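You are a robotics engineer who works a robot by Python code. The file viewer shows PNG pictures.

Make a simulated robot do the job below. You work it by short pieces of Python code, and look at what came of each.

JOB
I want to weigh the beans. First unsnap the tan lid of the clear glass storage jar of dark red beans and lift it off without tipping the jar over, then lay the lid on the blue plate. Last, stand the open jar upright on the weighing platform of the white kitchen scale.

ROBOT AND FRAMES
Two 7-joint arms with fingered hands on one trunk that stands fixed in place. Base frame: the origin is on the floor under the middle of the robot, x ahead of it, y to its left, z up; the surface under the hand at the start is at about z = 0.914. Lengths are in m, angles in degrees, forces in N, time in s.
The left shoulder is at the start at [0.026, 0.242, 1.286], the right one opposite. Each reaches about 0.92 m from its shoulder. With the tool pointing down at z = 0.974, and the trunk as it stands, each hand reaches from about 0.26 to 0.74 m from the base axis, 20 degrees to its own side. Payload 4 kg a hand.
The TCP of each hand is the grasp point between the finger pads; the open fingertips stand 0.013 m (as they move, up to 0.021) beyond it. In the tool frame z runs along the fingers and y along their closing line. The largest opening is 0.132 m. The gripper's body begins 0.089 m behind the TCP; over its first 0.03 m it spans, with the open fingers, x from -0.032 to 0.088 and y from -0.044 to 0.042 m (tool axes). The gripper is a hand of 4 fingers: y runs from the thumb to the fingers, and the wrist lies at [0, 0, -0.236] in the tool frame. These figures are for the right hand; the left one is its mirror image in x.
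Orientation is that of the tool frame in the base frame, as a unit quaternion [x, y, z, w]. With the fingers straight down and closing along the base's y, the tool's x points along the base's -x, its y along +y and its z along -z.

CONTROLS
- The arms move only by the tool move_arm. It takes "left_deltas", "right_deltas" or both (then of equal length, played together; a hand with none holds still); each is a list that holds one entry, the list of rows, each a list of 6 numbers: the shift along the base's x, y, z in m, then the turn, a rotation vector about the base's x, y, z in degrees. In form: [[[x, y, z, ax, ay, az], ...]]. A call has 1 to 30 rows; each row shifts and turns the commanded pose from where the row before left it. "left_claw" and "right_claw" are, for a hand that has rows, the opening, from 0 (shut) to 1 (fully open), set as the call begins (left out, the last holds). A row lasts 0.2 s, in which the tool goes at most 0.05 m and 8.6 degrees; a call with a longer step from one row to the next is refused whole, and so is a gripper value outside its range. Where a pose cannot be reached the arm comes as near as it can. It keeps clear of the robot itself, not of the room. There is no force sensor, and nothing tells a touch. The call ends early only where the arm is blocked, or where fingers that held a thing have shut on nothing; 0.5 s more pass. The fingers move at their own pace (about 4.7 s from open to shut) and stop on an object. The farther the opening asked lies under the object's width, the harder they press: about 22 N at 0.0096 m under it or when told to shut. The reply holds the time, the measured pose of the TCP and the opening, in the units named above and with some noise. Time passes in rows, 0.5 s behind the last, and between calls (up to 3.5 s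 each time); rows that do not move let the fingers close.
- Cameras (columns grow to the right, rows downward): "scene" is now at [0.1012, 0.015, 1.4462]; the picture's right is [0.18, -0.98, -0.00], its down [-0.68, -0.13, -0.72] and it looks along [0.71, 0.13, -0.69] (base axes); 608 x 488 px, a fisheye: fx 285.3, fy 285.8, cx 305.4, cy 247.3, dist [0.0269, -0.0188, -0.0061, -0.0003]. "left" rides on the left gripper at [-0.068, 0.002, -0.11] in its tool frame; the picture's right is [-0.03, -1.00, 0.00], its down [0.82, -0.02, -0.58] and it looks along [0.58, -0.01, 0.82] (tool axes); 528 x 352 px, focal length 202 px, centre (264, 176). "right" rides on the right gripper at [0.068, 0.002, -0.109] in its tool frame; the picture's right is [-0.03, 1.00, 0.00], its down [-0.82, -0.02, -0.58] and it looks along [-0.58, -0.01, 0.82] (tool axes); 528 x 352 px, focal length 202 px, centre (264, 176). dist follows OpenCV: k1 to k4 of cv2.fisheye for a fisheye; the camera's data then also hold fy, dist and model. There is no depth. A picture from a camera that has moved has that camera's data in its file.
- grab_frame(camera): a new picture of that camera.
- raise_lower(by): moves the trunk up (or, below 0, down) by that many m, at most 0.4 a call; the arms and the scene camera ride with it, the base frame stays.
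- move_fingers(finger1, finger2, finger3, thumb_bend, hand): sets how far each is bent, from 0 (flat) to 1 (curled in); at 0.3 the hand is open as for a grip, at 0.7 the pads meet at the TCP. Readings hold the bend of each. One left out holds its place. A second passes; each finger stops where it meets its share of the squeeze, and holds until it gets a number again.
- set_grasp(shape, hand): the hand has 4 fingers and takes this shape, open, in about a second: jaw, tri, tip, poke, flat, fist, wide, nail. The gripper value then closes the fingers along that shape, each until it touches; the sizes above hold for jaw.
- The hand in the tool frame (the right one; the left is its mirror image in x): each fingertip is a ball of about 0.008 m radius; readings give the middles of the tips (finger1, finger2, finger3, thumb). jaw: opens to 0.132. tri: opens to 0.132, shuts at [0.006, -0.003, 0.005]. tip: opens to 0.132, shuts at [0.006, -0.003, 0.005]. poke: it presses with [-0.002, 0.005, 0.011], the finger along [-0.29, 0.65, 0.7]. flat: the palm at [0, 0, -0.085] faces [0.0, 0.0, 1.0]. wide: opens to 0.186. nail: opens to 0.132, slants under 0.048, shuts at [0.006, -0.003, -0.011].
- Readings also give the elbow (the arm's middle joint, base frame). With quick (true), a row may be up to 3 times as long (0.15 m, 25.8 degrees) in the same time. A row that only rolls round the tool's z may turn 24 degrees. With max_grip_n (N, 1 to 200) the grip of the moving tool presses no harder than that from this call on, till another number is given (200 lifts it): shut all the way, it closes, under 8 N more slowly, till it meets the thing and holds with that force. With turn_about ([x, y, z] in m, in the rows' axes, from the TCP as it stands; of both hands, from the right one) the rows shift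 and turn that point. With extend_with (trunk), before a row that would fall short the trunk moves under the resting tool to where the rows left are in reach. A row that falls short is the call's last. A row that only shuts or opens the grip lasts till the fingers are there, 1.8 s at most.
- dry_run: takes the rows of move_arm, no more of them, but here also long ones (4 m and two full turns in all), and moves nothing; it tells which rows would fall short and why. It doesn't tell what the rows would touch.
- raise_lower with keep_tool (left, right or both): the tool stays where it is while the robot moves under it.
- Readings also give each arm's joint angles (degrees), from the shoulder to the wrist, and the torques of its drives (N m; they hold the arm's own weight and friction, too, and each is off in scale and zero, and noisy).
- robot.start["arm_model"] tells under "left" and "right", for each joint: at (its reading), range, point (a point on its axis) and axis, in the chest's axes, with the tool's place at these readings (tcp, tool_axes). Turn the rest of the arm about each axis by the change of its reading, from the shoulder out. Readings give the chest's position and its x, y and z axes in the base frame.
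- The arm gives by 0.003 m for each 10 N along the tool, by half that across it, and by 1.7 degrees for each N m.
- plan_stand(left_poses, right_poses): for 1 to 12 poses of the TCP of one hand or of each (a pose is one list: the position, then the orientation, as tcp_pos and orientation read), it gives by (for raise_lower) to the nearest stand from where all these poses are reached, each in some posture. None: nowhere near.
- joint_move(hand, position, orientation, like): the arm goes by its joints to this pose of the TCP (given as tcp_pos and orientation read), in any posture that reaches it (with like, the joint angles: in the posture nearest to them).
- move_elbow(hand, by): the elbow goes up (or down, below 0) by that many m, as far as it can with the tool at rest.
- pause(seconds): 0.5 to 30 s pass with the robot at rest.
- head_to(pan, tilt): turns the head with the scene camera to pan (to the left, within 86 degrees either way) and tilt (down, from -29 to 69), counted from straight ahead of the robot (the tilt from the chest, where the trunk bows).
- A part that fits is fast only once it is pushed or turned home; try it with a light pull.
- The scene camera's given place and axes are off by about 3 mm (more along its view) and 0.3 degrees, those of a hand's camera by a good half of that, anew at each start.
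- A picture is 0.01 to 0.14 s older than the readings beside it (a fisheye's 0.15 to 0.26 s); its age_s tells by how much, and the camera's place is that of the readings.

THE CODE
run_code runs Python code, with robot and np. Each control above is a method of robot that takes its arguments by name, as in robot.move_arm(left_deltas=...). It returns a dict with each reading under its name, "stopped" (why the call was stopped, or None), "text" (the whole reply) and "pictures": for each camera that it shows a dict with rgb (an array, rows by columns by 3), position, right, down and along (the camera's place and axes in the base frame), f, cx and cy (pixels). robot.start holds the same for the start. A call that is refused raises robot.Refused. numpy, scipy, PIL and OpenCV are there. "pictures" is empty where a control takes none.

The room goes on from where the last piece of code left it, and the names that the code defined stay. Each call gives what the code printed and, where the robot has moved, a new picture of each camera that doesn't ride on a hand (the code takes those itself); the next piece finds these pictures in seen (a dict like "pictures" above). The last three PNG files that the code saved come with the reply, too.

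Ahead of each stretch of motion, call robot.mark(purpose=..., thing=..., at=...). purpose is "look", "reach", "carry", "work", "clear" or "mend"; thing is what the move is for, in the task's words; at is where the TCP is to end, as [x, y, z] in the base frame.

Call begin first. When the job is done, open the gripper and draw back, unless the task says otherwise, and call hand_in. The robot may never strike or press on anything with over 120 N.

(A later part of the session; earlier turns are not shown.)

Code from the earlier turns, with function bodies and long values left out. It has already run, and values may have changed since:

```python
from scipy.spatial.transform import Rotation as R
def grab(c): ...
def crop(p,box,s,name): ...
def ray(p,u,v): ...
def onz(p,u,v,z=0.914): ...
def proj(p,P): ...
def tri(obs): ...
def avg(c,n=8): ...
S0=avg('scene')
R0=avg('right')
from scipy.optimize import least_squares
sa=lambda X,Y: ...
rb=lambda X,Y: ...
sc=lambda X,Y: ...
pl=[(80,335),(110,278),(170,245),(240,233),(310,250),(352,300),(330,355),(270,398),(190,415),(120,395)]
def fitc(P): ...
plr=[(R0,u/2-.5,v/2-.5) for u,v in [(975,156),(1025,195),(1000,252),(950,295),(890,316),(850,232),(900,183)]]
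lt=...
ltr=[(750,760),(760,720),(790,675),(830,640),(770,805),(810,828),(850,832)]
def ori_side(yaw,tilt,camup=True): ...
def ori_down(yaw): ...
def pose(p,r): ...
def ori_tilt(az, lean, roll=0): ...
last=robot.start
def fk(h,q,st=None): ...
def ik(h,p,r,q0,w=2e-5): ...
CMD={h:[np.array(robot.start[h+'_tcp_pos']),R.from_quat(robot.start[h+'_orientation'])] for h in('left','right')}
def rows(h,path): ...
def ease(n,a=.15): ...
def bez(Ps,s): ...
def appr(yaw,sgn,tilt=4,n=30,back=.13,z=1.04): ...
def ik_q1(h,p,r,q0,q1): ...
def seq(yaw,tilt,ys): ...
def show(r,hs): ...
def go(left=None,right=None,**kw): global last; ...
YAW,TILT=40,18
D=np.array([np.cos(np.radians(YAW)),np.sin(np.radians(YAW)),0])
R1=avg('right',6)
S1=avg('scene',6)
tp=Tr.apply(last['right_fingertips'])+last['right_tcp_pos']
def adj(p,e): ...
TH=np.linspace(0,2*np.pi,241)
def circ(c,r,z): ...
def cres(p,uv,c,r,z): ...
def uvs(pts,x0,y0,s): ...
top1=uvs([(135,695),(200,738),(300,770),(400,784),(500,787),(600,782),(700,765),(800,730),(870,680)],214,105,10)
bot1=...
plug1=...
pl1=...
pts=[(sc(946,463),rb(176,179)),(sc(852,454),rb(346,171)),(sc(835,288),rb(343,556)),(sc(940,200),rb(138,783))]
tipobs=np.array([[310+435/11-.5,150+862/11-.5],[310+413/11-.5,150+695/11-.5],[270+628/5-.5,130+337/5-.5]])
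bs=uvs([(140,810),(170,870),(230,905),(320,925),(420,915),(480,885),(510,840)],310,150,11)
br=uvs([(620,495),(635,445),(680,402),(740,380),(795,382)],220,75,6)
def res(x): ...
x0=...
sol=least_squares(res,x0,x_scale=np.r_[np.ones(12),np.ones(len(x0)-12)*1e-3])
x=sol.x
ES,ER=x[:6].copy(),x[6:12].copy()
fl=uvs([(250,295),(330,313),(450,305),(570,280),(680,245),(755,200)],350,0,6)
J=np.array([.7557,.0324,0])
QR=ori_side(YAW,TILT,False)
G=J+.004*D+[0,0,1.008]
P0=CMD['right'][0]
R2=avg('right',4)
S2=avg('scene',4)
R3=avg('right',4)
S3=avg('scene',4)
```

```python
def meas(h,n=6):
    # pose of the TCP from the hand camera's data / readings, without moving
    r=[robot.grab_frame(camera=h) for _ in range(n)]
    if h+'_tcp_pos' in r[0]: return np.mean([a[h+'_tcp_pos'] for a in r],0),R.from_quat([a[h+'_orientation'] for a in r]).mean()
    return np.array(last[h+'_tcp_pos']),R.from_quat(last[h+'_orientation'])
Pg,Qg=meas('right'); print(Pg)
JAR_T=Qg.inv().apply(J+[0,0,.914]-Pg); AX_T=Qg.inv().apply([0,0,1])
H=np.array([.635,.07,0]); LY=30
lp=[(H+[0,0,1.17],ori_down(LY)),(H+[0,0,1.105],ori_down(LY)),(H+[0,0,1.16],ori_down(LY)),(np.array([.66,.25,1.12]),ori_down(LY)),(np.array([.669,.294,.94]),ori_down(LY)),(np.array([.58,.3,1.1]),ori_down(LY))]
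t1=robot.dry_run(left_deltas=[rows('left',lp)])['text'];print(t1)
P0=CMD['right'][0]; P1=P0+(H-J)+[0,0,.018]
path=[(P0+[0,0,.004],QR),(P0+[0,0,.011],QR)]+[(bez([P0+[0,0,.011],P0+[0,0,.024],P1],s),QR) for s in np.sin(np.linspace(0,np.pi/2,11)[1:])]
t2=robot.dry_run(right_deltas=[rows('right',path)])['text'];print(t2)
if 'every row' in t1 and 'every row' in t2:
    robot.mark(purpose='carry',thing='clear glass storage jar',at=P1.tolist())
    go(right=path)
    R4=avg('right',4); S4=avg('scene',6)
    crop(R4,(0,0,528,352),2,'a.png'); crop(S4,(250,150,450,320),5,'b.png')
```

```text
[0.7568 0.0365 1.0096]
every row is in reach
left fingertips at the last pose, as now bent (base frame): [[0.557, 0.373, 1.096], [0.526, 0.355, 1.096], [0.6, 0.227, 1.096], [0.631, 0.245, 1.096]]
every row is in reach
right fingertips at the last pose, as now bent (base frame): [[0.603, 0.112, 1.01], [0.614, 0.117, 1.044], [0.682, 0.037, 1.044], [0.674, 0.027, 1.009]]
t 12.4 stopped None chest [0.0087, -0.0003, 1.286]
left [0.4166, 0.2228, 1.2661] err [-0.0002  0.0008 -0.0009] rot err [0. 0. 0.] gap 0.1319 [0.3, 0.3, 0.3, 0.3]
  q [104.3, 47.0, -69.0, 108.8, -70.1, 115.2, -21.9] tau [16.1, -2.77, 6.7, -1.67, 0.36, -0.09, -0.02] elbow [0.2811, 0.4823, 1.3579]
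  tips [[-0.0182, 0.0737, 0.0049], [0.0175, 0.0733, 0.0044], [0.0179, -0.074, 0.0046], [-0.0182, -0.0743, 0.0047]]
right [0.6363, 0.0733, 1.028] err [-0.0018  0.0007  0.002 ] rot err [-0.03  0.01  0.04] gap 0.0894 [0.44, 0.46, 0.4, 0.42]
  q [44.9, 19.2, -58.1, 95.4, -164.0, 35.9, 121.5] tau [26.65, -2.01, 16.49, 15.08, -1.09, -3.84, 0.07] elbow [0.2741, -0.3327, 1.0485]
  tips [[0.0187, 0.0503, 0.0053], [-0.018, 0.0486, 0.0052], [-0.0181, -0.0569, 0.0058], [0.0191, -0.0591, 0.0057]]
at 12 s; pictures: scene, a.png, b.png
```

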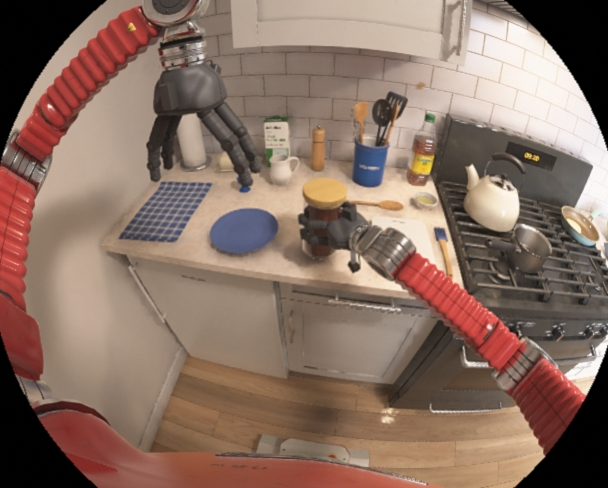

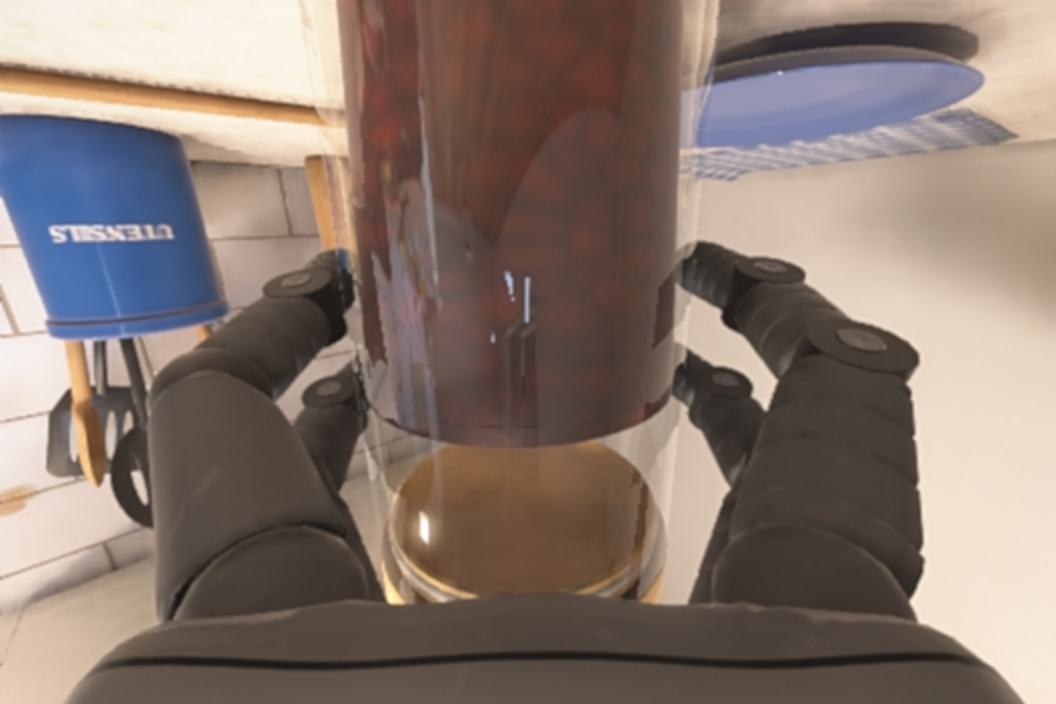

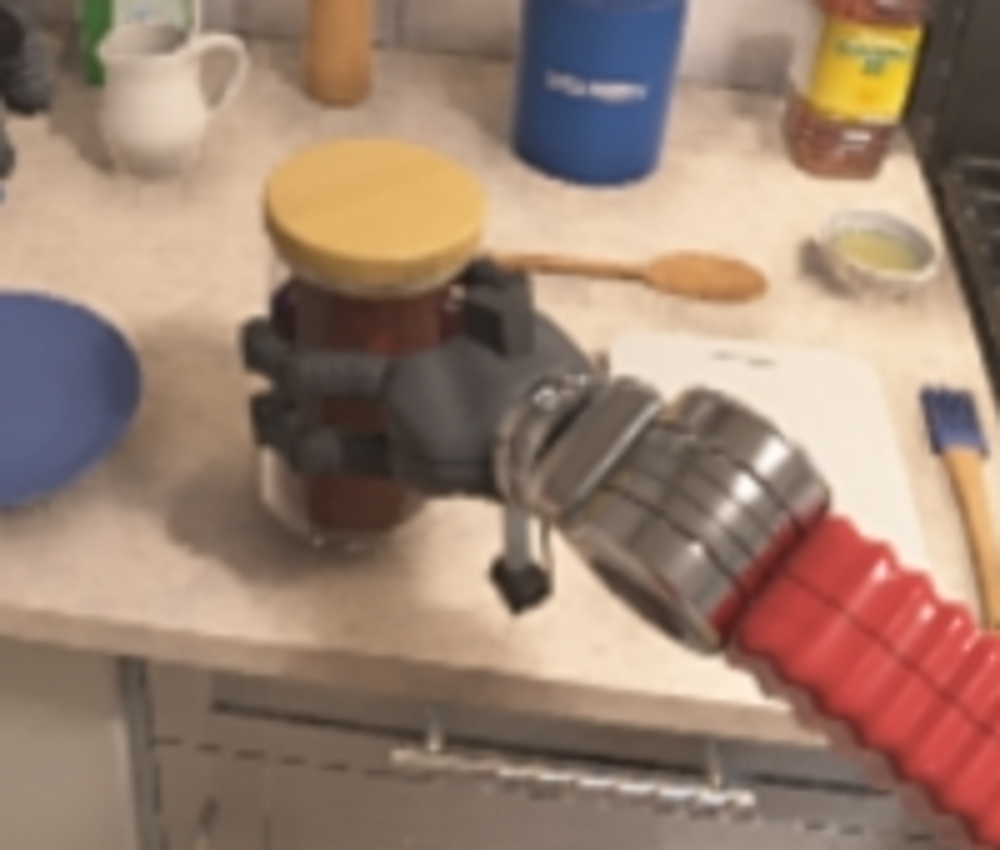

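```python
Pr,Qr=meas('right'); JB=Pr+Qr.apply(JAR_T); LT=JB+Qr.apply(AX_T)*(1.0932-.914); print('lid top predicted',LT)
P0=CMD['left'][0]; P1=LT+[0,0,.045]; LY=30
path=[(bez([P0,(P0+P1)/2+[0,0,.04],P1+[0,0,.05],P1],s),ori_down(LY*s)) for s in ease(13,.25)]
robot.mark(purpose='reach',thing='tan lid',at=(LT-[0,0,.002]).tolist())
go(left=path,left_claw=.9)
L5=avg('left',6); S5=avg('scene',6); R5=avg('right',4)
crop(L5,(0,0,528,352),2,'a.png'); crop(S5,(250,110,450,290),5,'b.png'); crop(L5,(194,20,334,150),7,'c.png')
```

```text
lid top predicted [0.6354 0.069  1.1116]
t 16.2 stopped None chest [0.0087, -0.0001, 1.2864]
left [0.6335, 0.0692, 1.1571] err [-0.0019  0.0002  0.0005] rot err [0.08 0.14 0.02] gap 0.1187 [0.34, 0.34, 0.34, 0.34]
  q [103.6, 9.1, -94.6, 52.0, -79.0, 95.4, -17.1] tau [23.42, -0.74, 5.98, -1.62, 0.37, -0.06, -0.04] elbow [0.3748, 0.2658, 1.3586]
  tips [[-0.018, 0.0671, 0.005], [0.0186, 0.0668, 0.0057], [0.0179, -0.0667, 0.0052], [-0.0185, -0.0685, 0.0058]]
right [0.6362, 0.0734, 1.0283] err [-0.0019  0.0008  0.0023] rot err [ 0.03 -0.14  0.05] gap 0.0893 [0.44, 0.46, 0.4, 0.42]
  q [44.8, 19.2, -58.1, 95.4, -164.0, 35.8, 121.5] tau [26.83, -2.04, 16.39, 15.22, -0.98, -3.9, 0.04] elbow [0.2741, -0.3327, 1.0485]
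  tips [[0.0187, 0.0503, 0.0053], [-0.018, 0.0486, 0.0052], [-0.0181, -0.0569, 0.0058], [0.0177, -0.0589, 0.0048]]
at 16 s; pictures: scene, a.png, b.png, c.png
```

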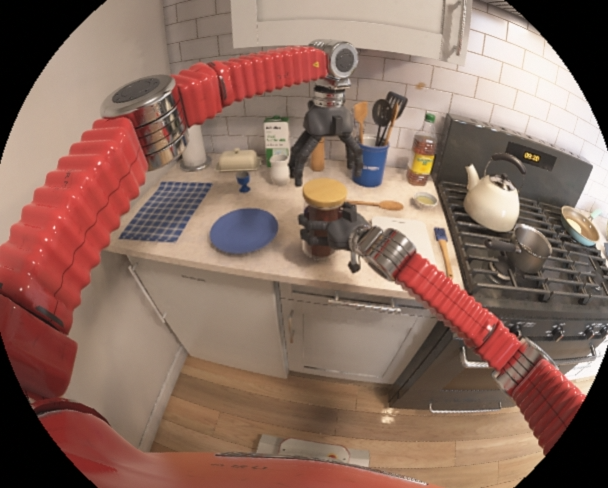

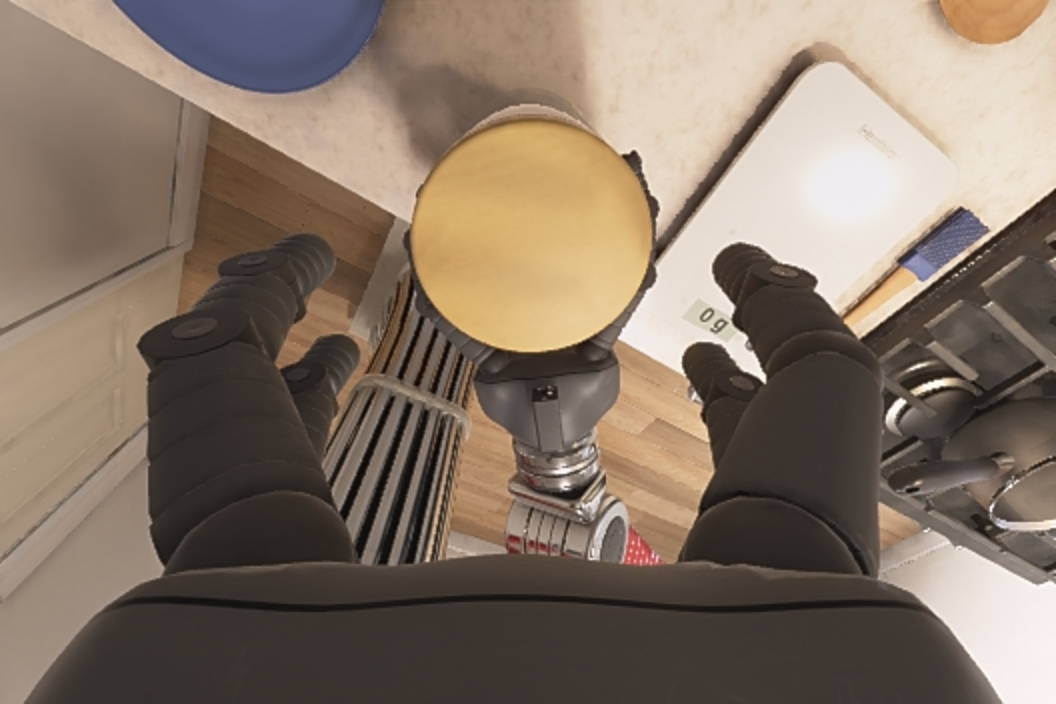

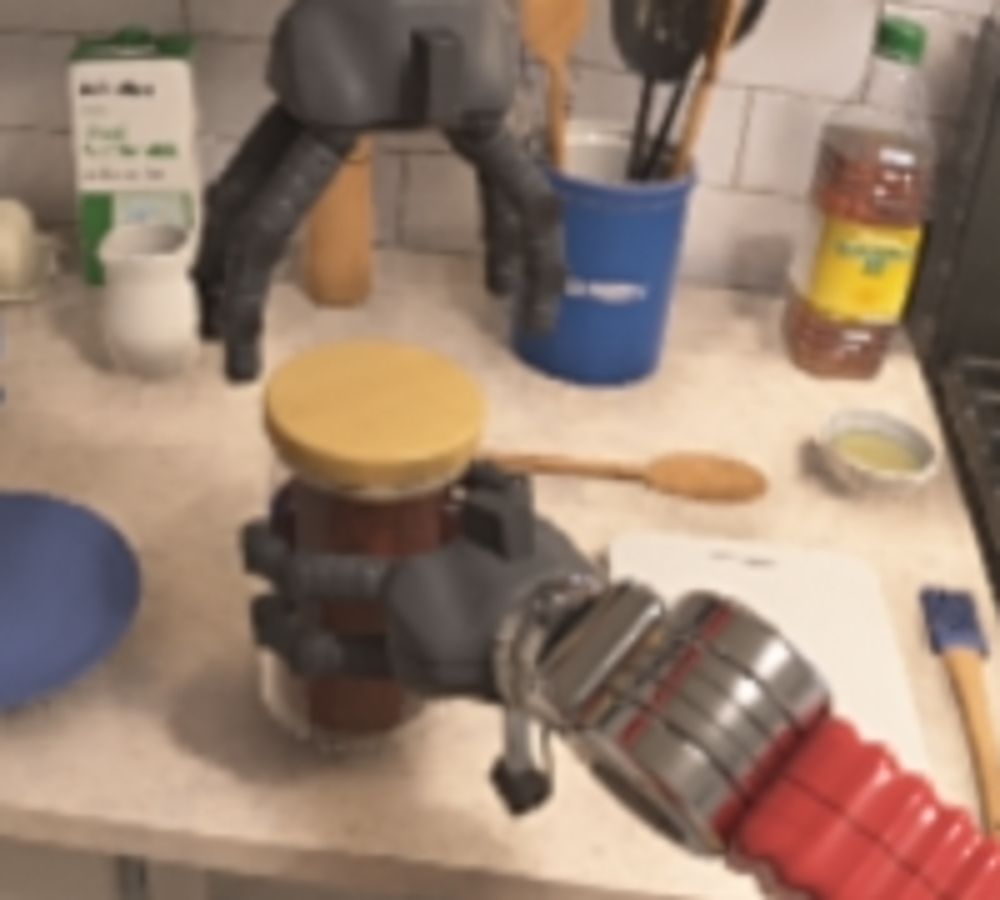

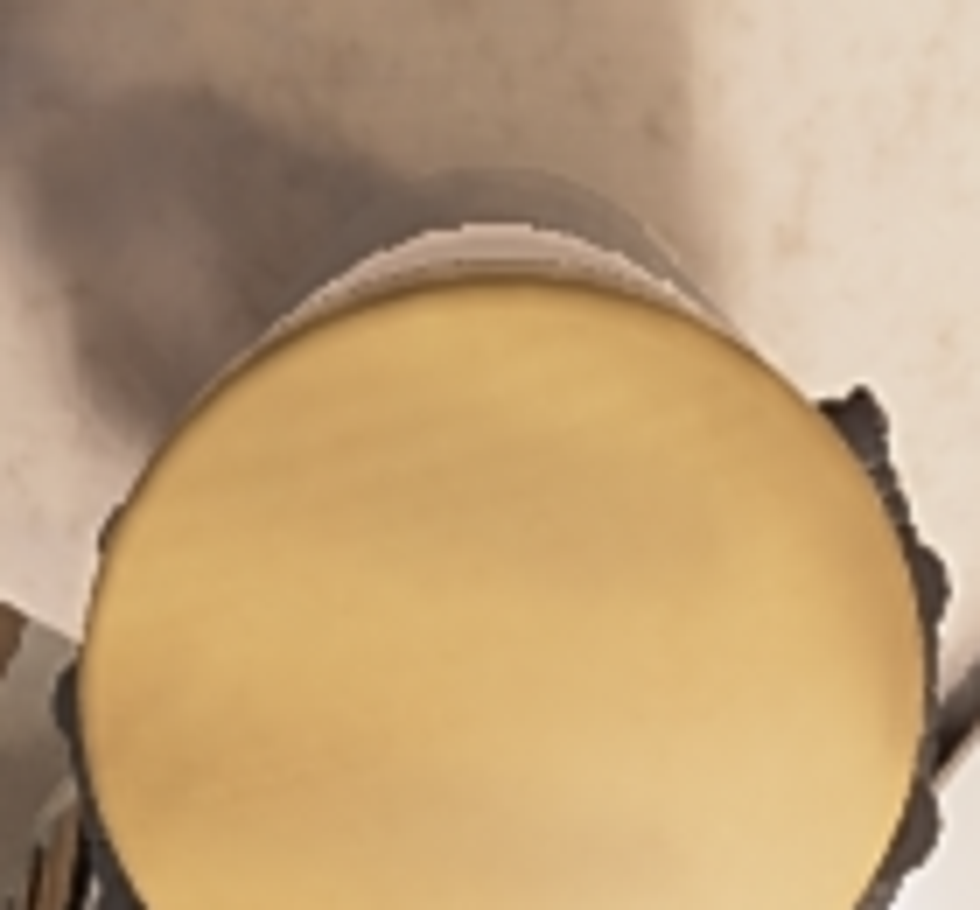

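```python
Pl,Ql=meas('left'); tl=Ql.apply(last['left_fingertips'])+Pl
lidL=np.r_[uvs([(78,690),(103,565),(180,430),(300,328),(400,292),(500,281),(650,305),(780,378),(870,480),(924,660),(905,810),(135,900)],194,20,7),uvs([(480,343),(530,353),(580,342)],0,0,2)]
lidS=uvs([(266,400),(285,366),(325,344),(375,339),(425,349),(465,373),(485,407),(468,438),(425,457),(375,461),(325,452),(285,430)],250,110,5)
tipL=uvs([(308,259),(339,355),(703,363),(739,268)],0,0,2)
tipS=uvs([(243,364),(538,316)],250,110,5)
mk=uvs([(706,315),(878,141)],0,0,2); MK=x[26:32].reshape(2,3)
plL=uvs([(130,20),(190,66),(275,93),(335,77),(375,28)],0,0,2)
def res2(y):
    el=y[:6]; l=adj(L5,el); s=adj(S5,ES+np.r_[y[10:12],0,0,0,0])
    return np.r_[el[:3]/.2,el[3:]/[1.8,1.8,3],(y[9]-.0478)/.0005,y[10:12]/.1,np.r_[cres(l,lidL,y[6:8],y[9],y[8]-.0005),cres(s,lidS,y[6:8],y[9],y[8]),.5*(proj(l,tl)-tipL).ravel(),(proj(s,tl[1:3])-tipS).ravel(),.5*(proj(l,MK)-mk).ravel(),.5*cres(l,plL,x[19:21],x[21],x[22])]/.5]
s2=least_squares(res2,np.r_[np.zeros(6),LT,.048,0,0],x_scale=np.r_[np.ones(6),[1e-3]*4,1,1]); print(s2.x,np.sqrt(np.mean(s2.fun**2)))
print('sd',np.sqrt(np.diag(np.linalg.inv(s2.jac.T@s2.jac))))
EL=s2.x[:6].copy()
print((proj(L5,tl)+.5)*2)
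for q in [(822,50),(968,170)]:print(onz(adj(L5,EL),q[0]/2-.5,q[1]/2-.5,.936))
```

```text
[-0.5753 -0.0153  0.2039  2.0711  1.6717 -4.225   0.6378  0.0685  1.1106
  0.0492  0.1294 -0.029 ] 1.0568092746281303
sd [0.1276 0.1251 0.1058 0.5211 0.4799 0.5275 0.0003 0.0003 0.0006 0.0002
 0.0521 0.0424]
[[304.6603 265.7437]
 [337.1962 363.2211]
 [716.8502 370.9583]
 [757.4734 274.5407]]
[ 0.7982 -0.0579  0.936 ]
[ 0.8096 -0.2177  0.936 ]
at 16 s; pictures: none, as the robot has not moved
```

```python
P0=CMD['left'][0]; QL=ori_down(LY); P1=P0+np.array([.6372,.0686,1.1093])-Pl
robot.mark(purpose='reach',thing='tan lid',at=P1.tolist())
go(left=[(P0+(P1-P0)*s,QL) for s in ease(5,.4)])
L6=avg('left',6); S6=avg('scene',6); R6=avg('right',4)
crop(L6,(0,0,528,352),2,'a.png'); crop(S6,(285,140,375,230),10,'b.png'); crop(R6,(150,190,380,320),5,'c.png')
```

```text
t 17.6 stopped None chest [0.0088, -0.0002, 1.2864]
left [0.6365, 0.0692, 1.1098] err [-0.0026  0.0008  0.001 ] rot err [0.08 0.14 0.02] gap 0.1187 [0.34, 0.34, 0.34, 0.34]
  q [99.8, 9.4, -95.9, 53.1, -80.8, 91.5, -16.6] tau [23.39, -0.53, 6.09, -0.81, 0.33, -0.12, 0.02] elbow [0.3787, 0.2728, 1.3355]
  tips [[-0.018, 0.0671, 0.005], [0.0186, 0.0668, 0.0057], [0.0179, -0.0667, 0.0052], [-0.0185, -0.0685, 0.0058]]
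right [0.6363, 0.0735, 1.0283] err [-0.0018  0.0009  0.0023] rot err [ 0.07 -0.06 -0.07] gap 0.0893 [0.44, 0.46, 0.4, 0.42]
  q [44.8, 19.2, -58.1, 95.4, -164.0, 35.8, 121.5] tau [26.97, -2.61, 15.99, 14.55, -0.99, -3.87, 0.07] elbow [0.2741, -0.3327, 1.0485]
  tips [[0.0187, 0.0503, 0.0053], [-0.018, 0.0486, 0.0052], [-0.0181, -0.0569, 0.0058], [0.0177, -0.0589, 0.0048]]
at 18 s; pictures: scene, a.png, b.png, c.png
```

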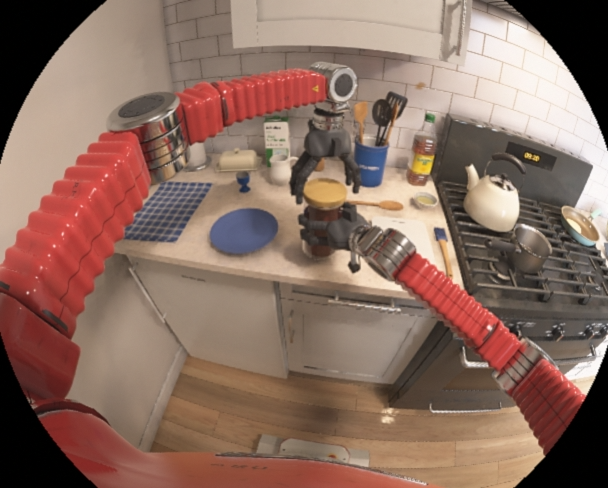

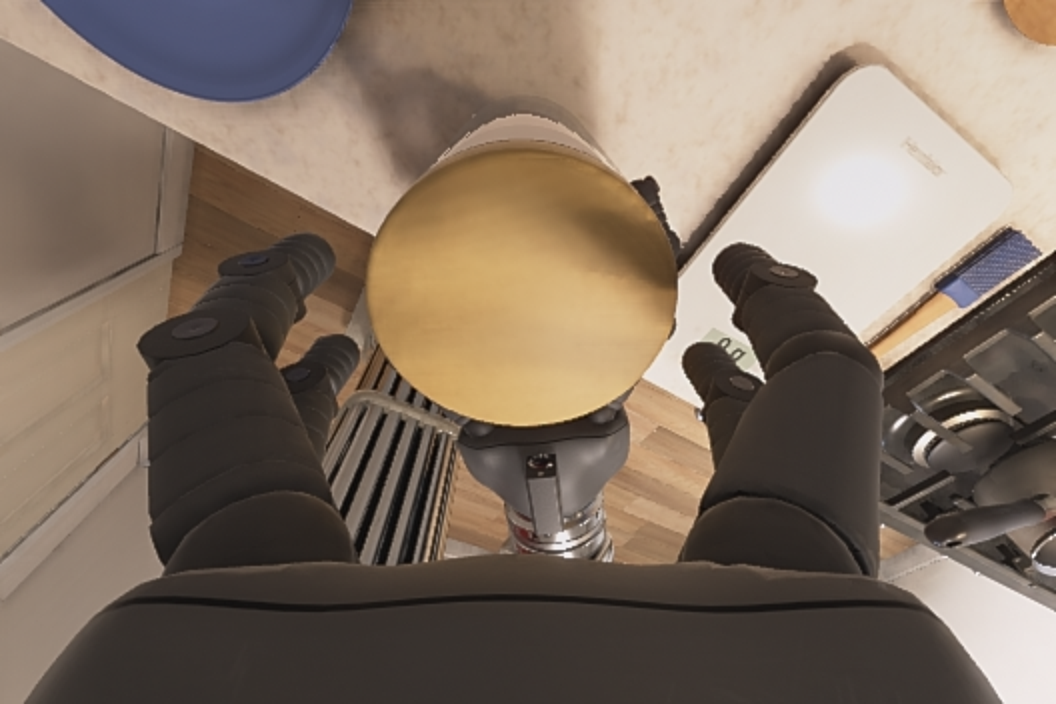

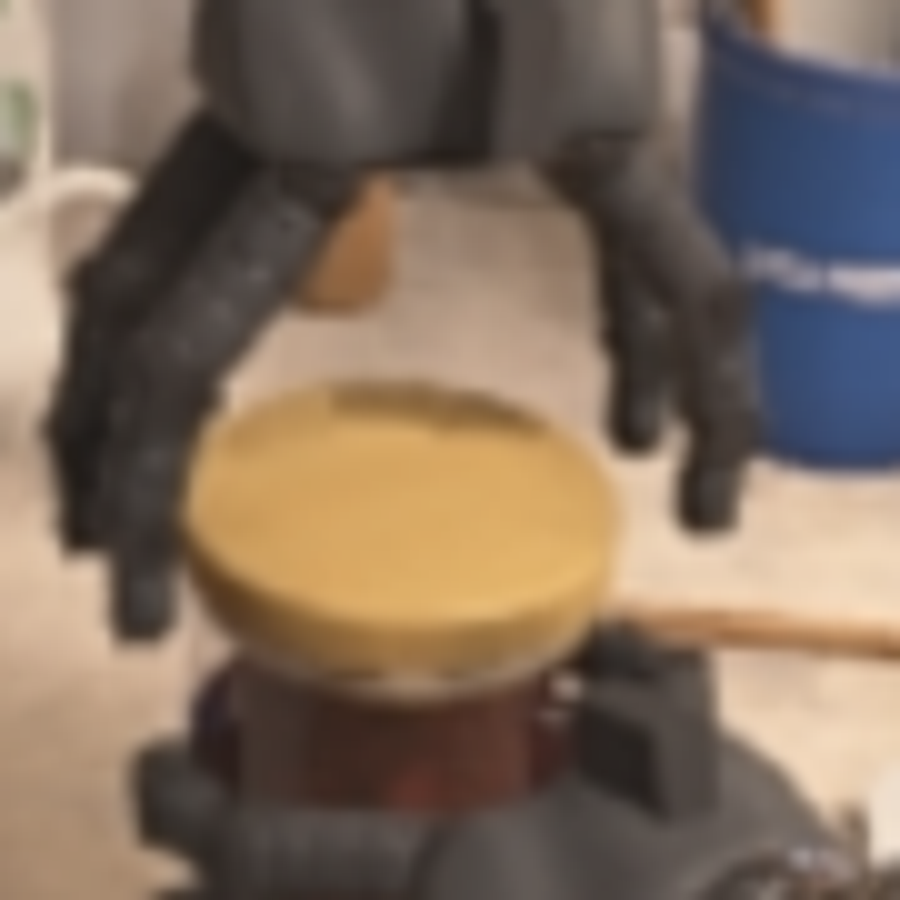

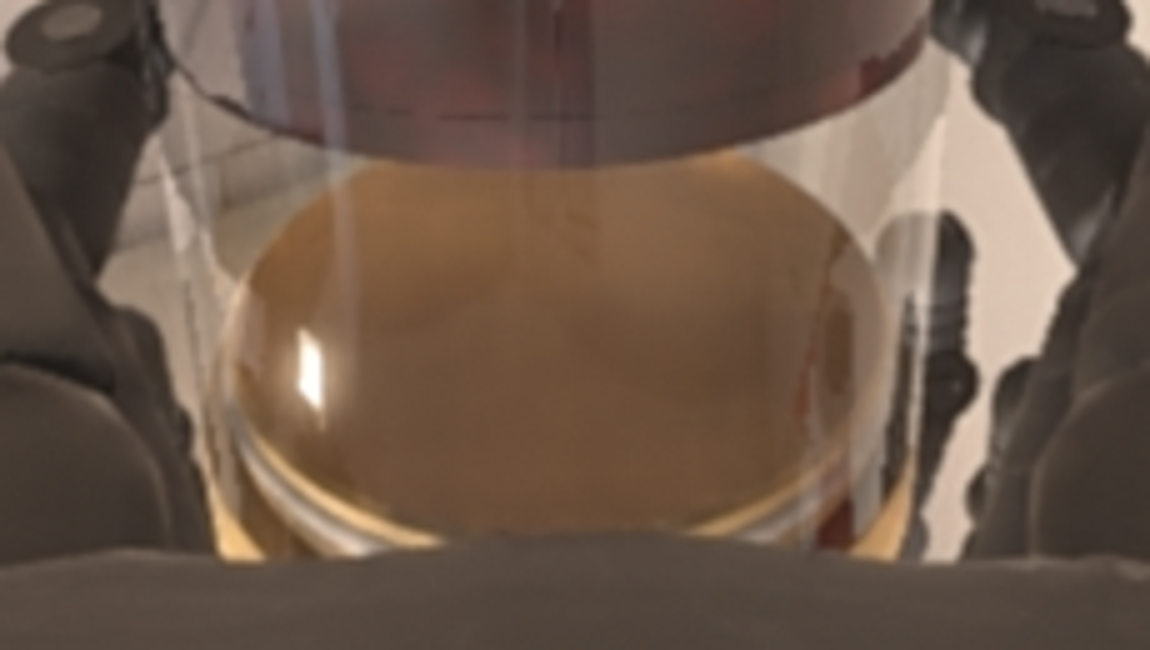

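```python
def lid_edge(p,c0,rmin,rmax,angs):
    from scipy.ndimage import map_coordinates as mc
    im=p['rgb'].astype(float); ch=im[...,0]-im[...,2]; out=[]
    for a in np.radians(angs):
        t=np.arange(rmin,rmax,.1); u=c0[0]+t*np.cos(a); v=c0[1]+t*np.sin(a); g=mc(ch,[v,u],order=3); i=np.argmin(np.gradient(g)); out.append((u[i],v[i]))
    return np.array(out)
e6=lid_edge(L6,(261,143),60,85,np.arange(-10,191,10)); e5=lid_edge(L5,(266,118),50,68,np.arange(-10,191,10))
lidS6=uvs([(187,503),(215,440),(290,397),(390,382),(500,397),(580,440),(618,510),(590,572),(510,610),(410,622),(310,607),(225,565)],285,140,10)
Pl,Ql=meas('left'); tl6=Ql.apply(last['left_fingertips'])+Pl
print('tips in scene crop',(proj(adj(S6,ES),tl6)+.5-[285,140])*10)
print('tips in right crop',(proj(adj(R6,ER),tl6)+.5-[150,190])*5)
def res3(y):
    el=y[:6]
    return np.r_[el[:3]/.2,el[3:]/[1.8,1.8,3],(y[9]-.048)/.0004,np.r_[cres(adj(L5,el),e5,y[6:8],y[9],y[8]-.001),cres(adj(L6,el),e6,y[6:8],y[9],y[8]-.001),cres(adj(S6,ES),lidS6,y[6:8],y[9],y[8])]/.5]
s3=least_squares(res3,np.r_[np.zeros(6),LT,.048],x_scale=np.r_[np.ones(6),[1e-3]*4]); print(s3.x,np.sqrt(np.mean(s3.fun**2)))
print(tl6)
```

```text
tips in scene crop [[ 81.0566 522.6021]
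 [135.5008 613.8008]
 [700.1857 503.5922]
 [634.9611 425.2195]]
tips in right crop [[ 918.1587  260.4793]
 [1046.2174  413.991 ]
 [  17.929   575.2206]
 [  87.6636  361.6031]]
[ 0.1882 -0.0642 -0.1664  3.6763  0.9311 -0.1969  0.6393  0.0683  1.1072
  0.0488] 0.7480794150813814
[[0.6185 0.1363 1.1049]
 [0.587  0.1177 1.1043]
 [0.6544 0.0025 1.1045]
 [0.6868 0.0192 1.1038]]
at 18 s; pictures: none, as the robot has not moved
```

```python
plug6=uvs([(235,340),(260,260),(320,192),(365,165),(750,155),(810,195),(870,270),(887,345),(860,430),(800,485),(690,533),(440,537),(330,495),(260,430)],150,190,5)
r6=adj(R6,ER); s6=adj(S6,ES)
f=lambda y:np.r_[cres(r6,plug6,y[:2],y[3],y[2]-.0242),cres(s6,lidS6,y[:2],y[4],y[2]),(y[3]-.0446)/.001]
a=least_squares(f,[*LT,.0446,.048]); print('lid',a.x,np.abs(a.fun).max())
tS=uvs([(90,517),(143,603),(708,499),(637,417)],285,140,10); tR=uvs([(925,257),(1045,410)],150,190,5)
b=least_squares(lambda d:np.r_[(proj(s6,tl6+d)-tS).ravel(),(proj(r6,tl6[:2]+d)-tR).ravel()],[0,0,0.]); print('tips',b.x,(tl6+b.x).mean(0))
```

```text
lid [0.6349 0.0706 1.1091 0.0439 0.0482] 1.6846762690139054
tips [0.0003 0.0004 0.0001] [0.6369 0.0693 1.1044]
at 18 s; pictures: none, as the robot has not moved
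```

```python
P1=CMD['left'][0]-[0,0,.002]
robot.mark(purpose='reach',thing='tan lid',at=P1.tolist())
go(left=[(P1,QL)]*6,left_claw=0.0)
L7=avg('left',6); S7=avg('scene',6); R7=avg('right',4)
crop(L7,(0,0,528,352),2,'a.png'); crop(S7,(285,140,375,230),10,'b.png'); crop(R7,(150,190,380,320),5,'c.png')
```

```text
t 19.2 stopped None chest [0.0089, -0.0003, 1.2864]
left [0.6369, 0.0689, 1.1079] err [-0.0022  0.0005  0.0011] rot err [0.08 0.14 0.02] gap 0.0901 [0.42, 0.43, 0.43, 0.42]
  q [99.6, 9.5, -95.9, 53.3, -80.9, 91.3, -16.5] tau [23.61, -1.26, 5.76, -1.45, 0.32, 0.0, -0.02] elbow [0.379, 0.2679, 1.3344]
  tips [[-0.0179, 0.0547, 0.0039], [0.0179, 0.0525, 0.005], [0.0179, -0.0527, 0.0046], [-0.0176, -0.0538, 0.005]]
right [0.6362, 0.0734, 1.0282] err [-0.0019  0.0008  0.0022] rot err [ 0.07 -0.06 -0.07] gap 0.0893 [0.44, 0.46, 0.4, 0.42]
  q [44.8, 19.2, -58.1, 95.4, -164.0, 35.8, 121.5] tau [26.59, -2.38, 15.75, 14.8, -1.0, -3.79, 0.05] elbow [0.2741, -0.3327, 1.0485]
  tips [[0.0187, 0.0503, 0.0053], [-0.018, 0.0486, 0.0052], [-0.0181, -0.0569, 0.0058], [0.0177, -0.0589, 0.0048]]
at 19 s; pictures: scene, a.png, b.png, c.png
```

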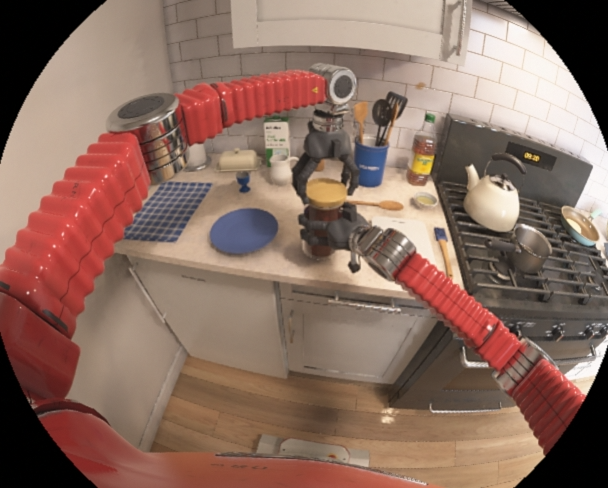

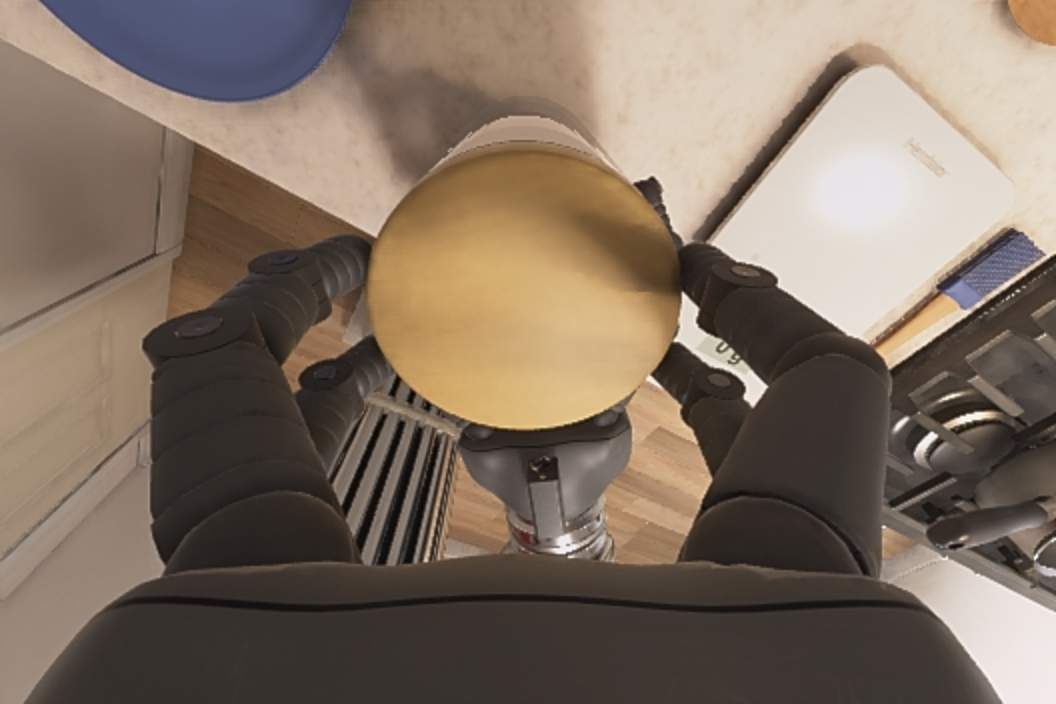

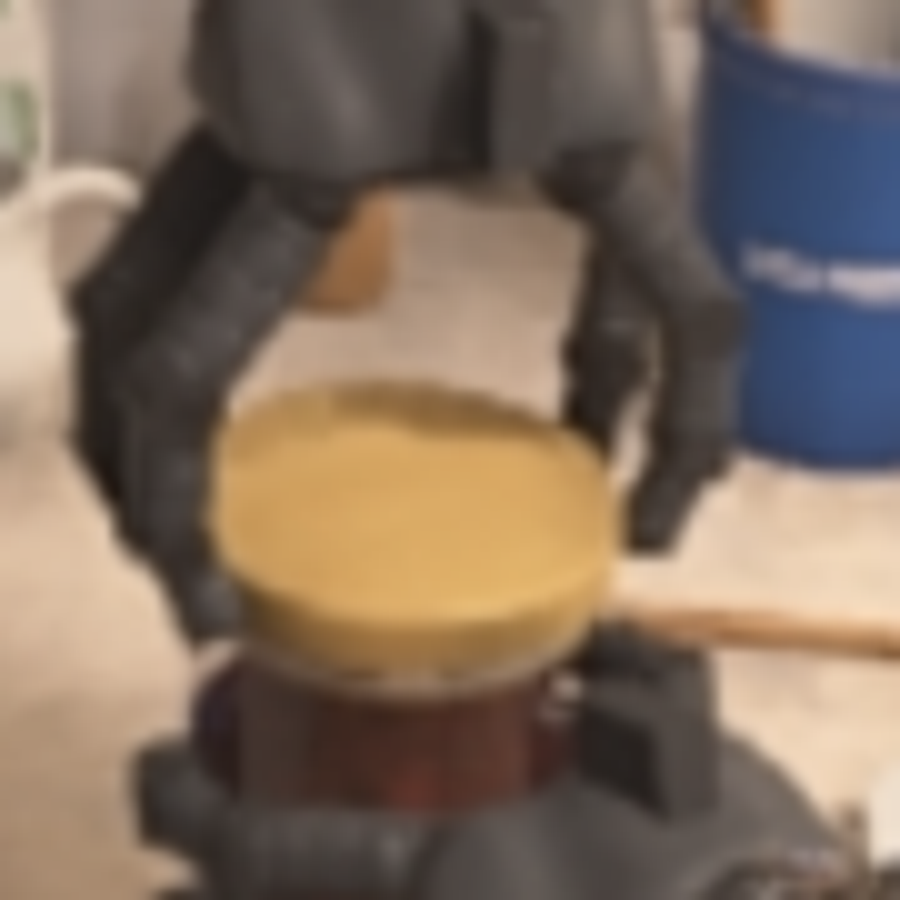

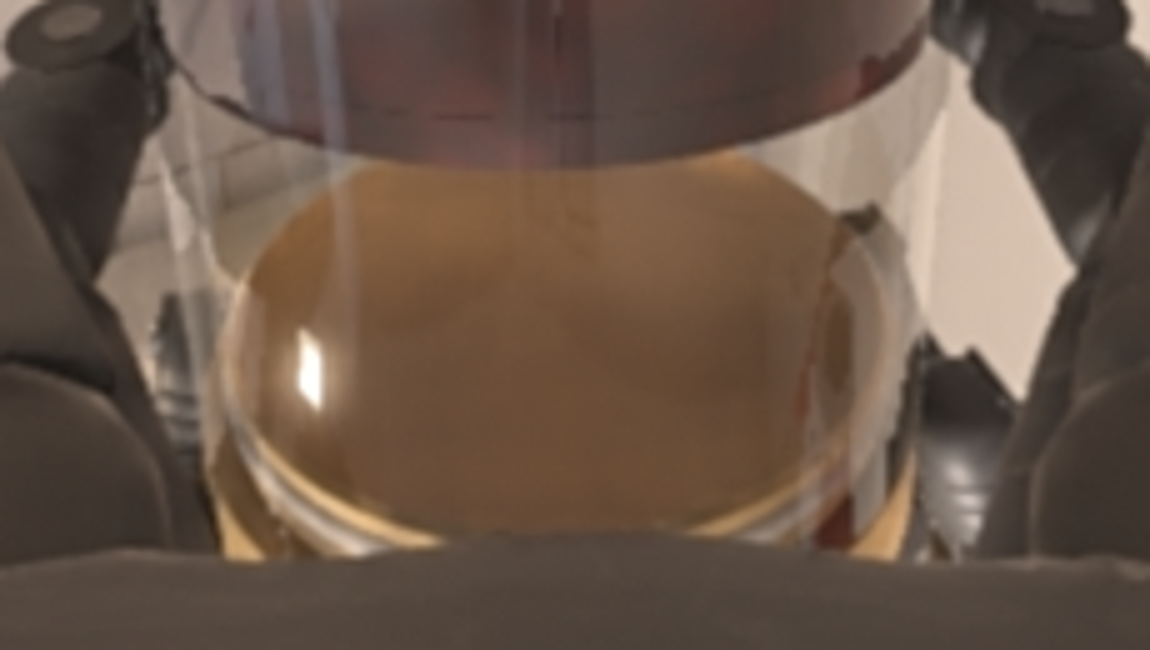

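```python
P0=CMD['left'][0]; P1=P0+[0,0,.026]
robot.mark(purpose='work',thing='tan lid',at=P1.tolist())
go(left=[(P0+(P1-P0)*s,QL) for s in ease(10,.25)])
L8=avg('left',6); S8=avg('scene',6); R8=avg('right',4)
crop(L8,(0,0,528,352),2,'a.png'); crop(S8,(275,130,385,270),7,'b.png'); crop(R8,(0,0,528,352),2,'c.png')
```

```text
t 21.4 stopped None chest [0.0089, -0.0003, 1.2864]
left [0.6368, 0.0677, 1.1337] err [-0.0023 -0.0007  0.0009] rot err [0.08 0.14 0.02] gap 0.0839 [0.44, 0.45, 0.44, 0.44]
  q [101.6, 8.8, -95.0, 51.7, -80.0, 93.6, -17.2] tau [23.98, -1.15, 6.08, -1.75, 0.37, 0.0, 0.0] elbow [0.3747, 0.2647, 1.3482]
  tips [[-0.0175, 0.0512, 0.0046], [0.0185, 0.0495, 0.005], [0.0182, -0.0505, 0.0052], [-0.0194, -0.0525, 0.0056]]
right [0.6362, 0.0738, 1.0279] err [-0.0019  0.0012  0.0019] rot err [ 0.07 -0.06 -0.07] gap 0.0892 [0.44, 0.46, 0.4, 0.42]
  q [44.9, 19.2, -58.1, 95.5, -164.0, 35.9, 121.5] tau [26.49, -1.92, 15.87, 14.75, -0.81, -3.81, 0.03] elbow [0.2725, -0.3326, 1.0497]
  tips [[0.0187, 0.0503, 0.0053], [-0.018, 0.0486, 0.0052], [-0.0181, -0.0569, 0.0058], [0.0177, -0.0589, 0.0048]]
at 21 s; pictures: scene, a.png, b.png, c.png
```

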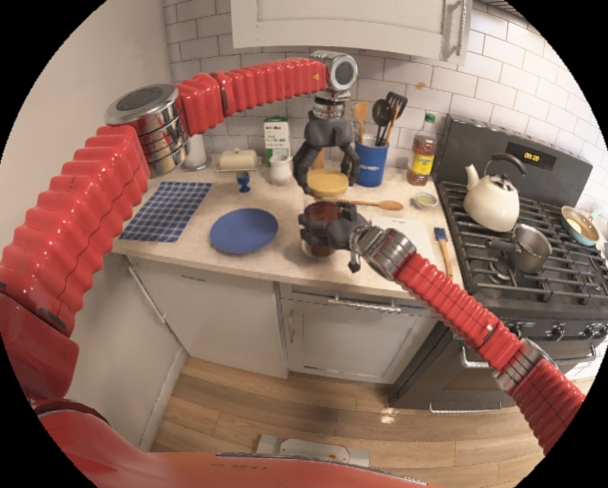

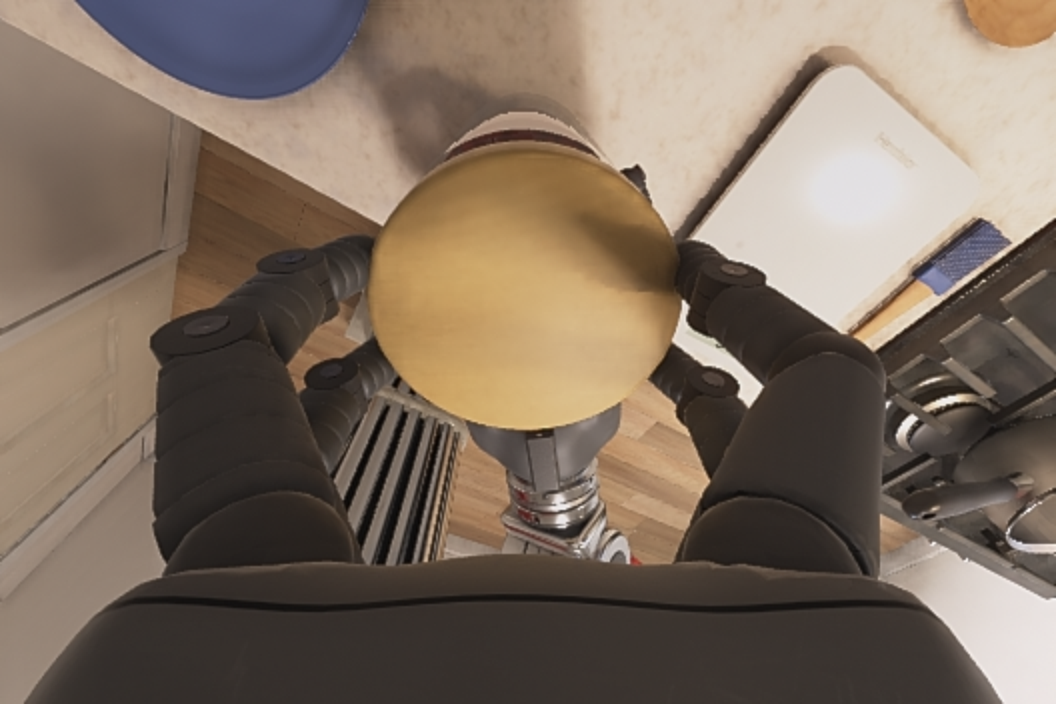

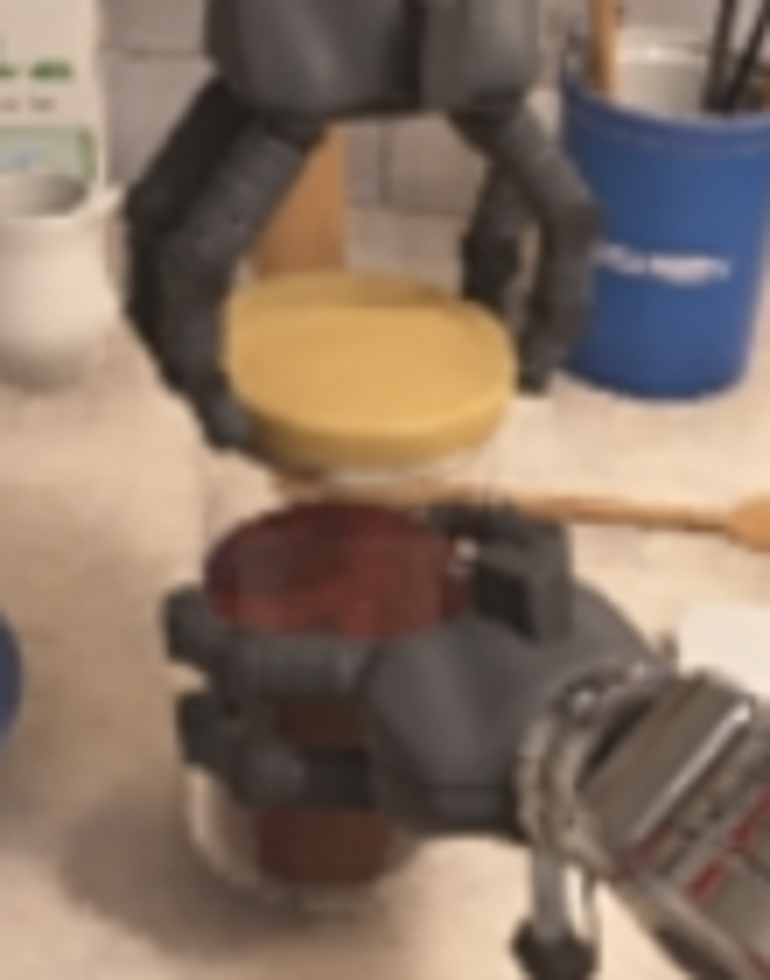

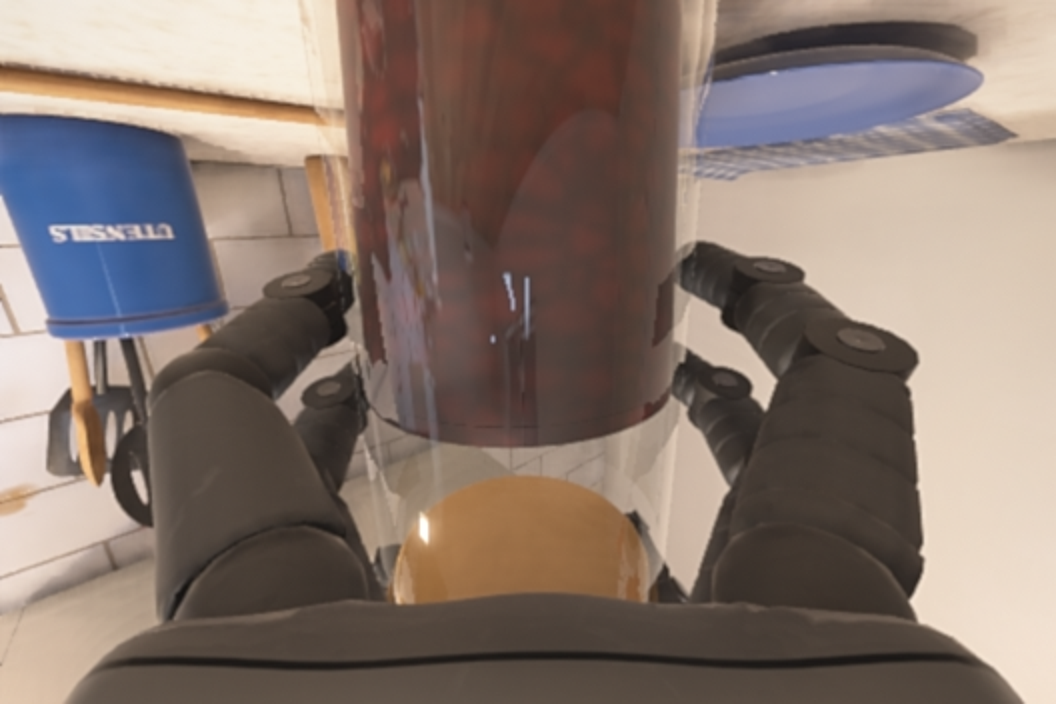

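```python
def arc(Ps,n,a=.25):
    ss=np.linspace(0,1,400); C=np.array([bez(Ps,s) for s in ss]); L=np.r_[0,np.cumsum(np.linalg.norm(np.diff(C,axis=0),axis=1))]
    return [bez(Ps,np.interp(e*L[-1],L,ss)) for e in ease(n,a)]
P0=CMD['left'][0]; PL=np.array([.670,.294,.942]); P1=PL+[0,0,.014]
path=[(P,QL) for P in arc([P0,P0+[0,.03,.04],[.665,.29,1.19],[.67,.294,1.10],P1],17,.3)]
t=robot.dry_run(left_deltas=[rows('left',path)])['text'];print(t); print(np.array([p for p,_ in path]))
if 'every row' in t:
    robot.mark(purpose='carry',thing='tan lid',at=PL.tolist())
    go(left=path)
    L9=avg('left',6); S9=avg('scene',6); R9=avg('right',6)
    crop(L9,(0,0,528,352),2,'a.png'); crop(S9,(195,170,305,270),9,'b.png'); crop(R9,(340,0,510,100),6,'c.png')
```

```text
every row is in reach
left fingertips at the last pose, as now bent (base frame): [[0.658, 0.347, 0.952], [0.628, 0.328, 0.952], [0.678, 0.241, 0.952], [0.71, 0.259, 0.952]]
[[0.6391 0.0705 1.1352]
 [0.6395 0.0778 1.1412]
 [0.6408 0.0917 1.1484]
 [0.643  0.1126 1.155 ]
 [0.6463 0.1404 1.1596]
 [0.6504 0.1722 1.16  ]
 [0.6547 0.2036 1.155 ]
 [0.659  0.2331 1.143 ]
 [0.6629 0.2579 1.1232]
 [0.666  0.2756 1.0967]
 [0.668  0.286  1.0664]
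 [0.6691 0.2912 1.0347]
 [0.6697 0.2932 1.0064]
 [0.6699 0.2938 0.9844]
 [0.67   0.294  0.9686]
 [0.67   0.294  0.9592]
 [0.67   0.294  0.956 ]]
t 25.3 stopped None chest [0.0089, -0.0003, 1.2838]
left [0.668, 0.2951, 0.9577] err [-0.002   0.0011  0.0017] rot err [0.08 0.14 0.02] gap 0.0833 [0.44, 0.45, 0.44, 0.45]
  q [87.2, 27.1, -99.8, 47.6, -84.9, 78.8, -39.6] tau [23.44, -0.22, 5.47, -0.69, 0.26, -0.16, 0.06] elbow [0.3549, 0.3775, 1.2572]
  tips [[-0.0183, 0.0503, 0.0046], [0.0185, 0.0495, 0.005], [0.0182, -0.0505, 0.0052], [-0.0194, -0.0525, 0.0056]]
right [0.6362, 0.0738, 1.028] err [-0.0019  0.0012  0.002 ] rot err [ 0.07 -0.06 -0.07] gap 0.0892 [0.44, 0.46, 0.4, 0.42]
  q [45.0, 19.2, -58.0, 95.6, -163.9, 36.0, 121.5] tau [26.34, -2.24, 15.73, 14.62, -1.04, -3.81, 0.02] elbow [0.271, -0.3348, 1.0471]
  tips [[0.0187, 0.0503, 0.0053], [-0.018, 0.0486, 0.0052], [-0.0181, -0.0569, 0.0058], [0.0177, -0.0589, 0.0048]]
at 25 s; pictures: scene, a.png, b.png, c.png
```

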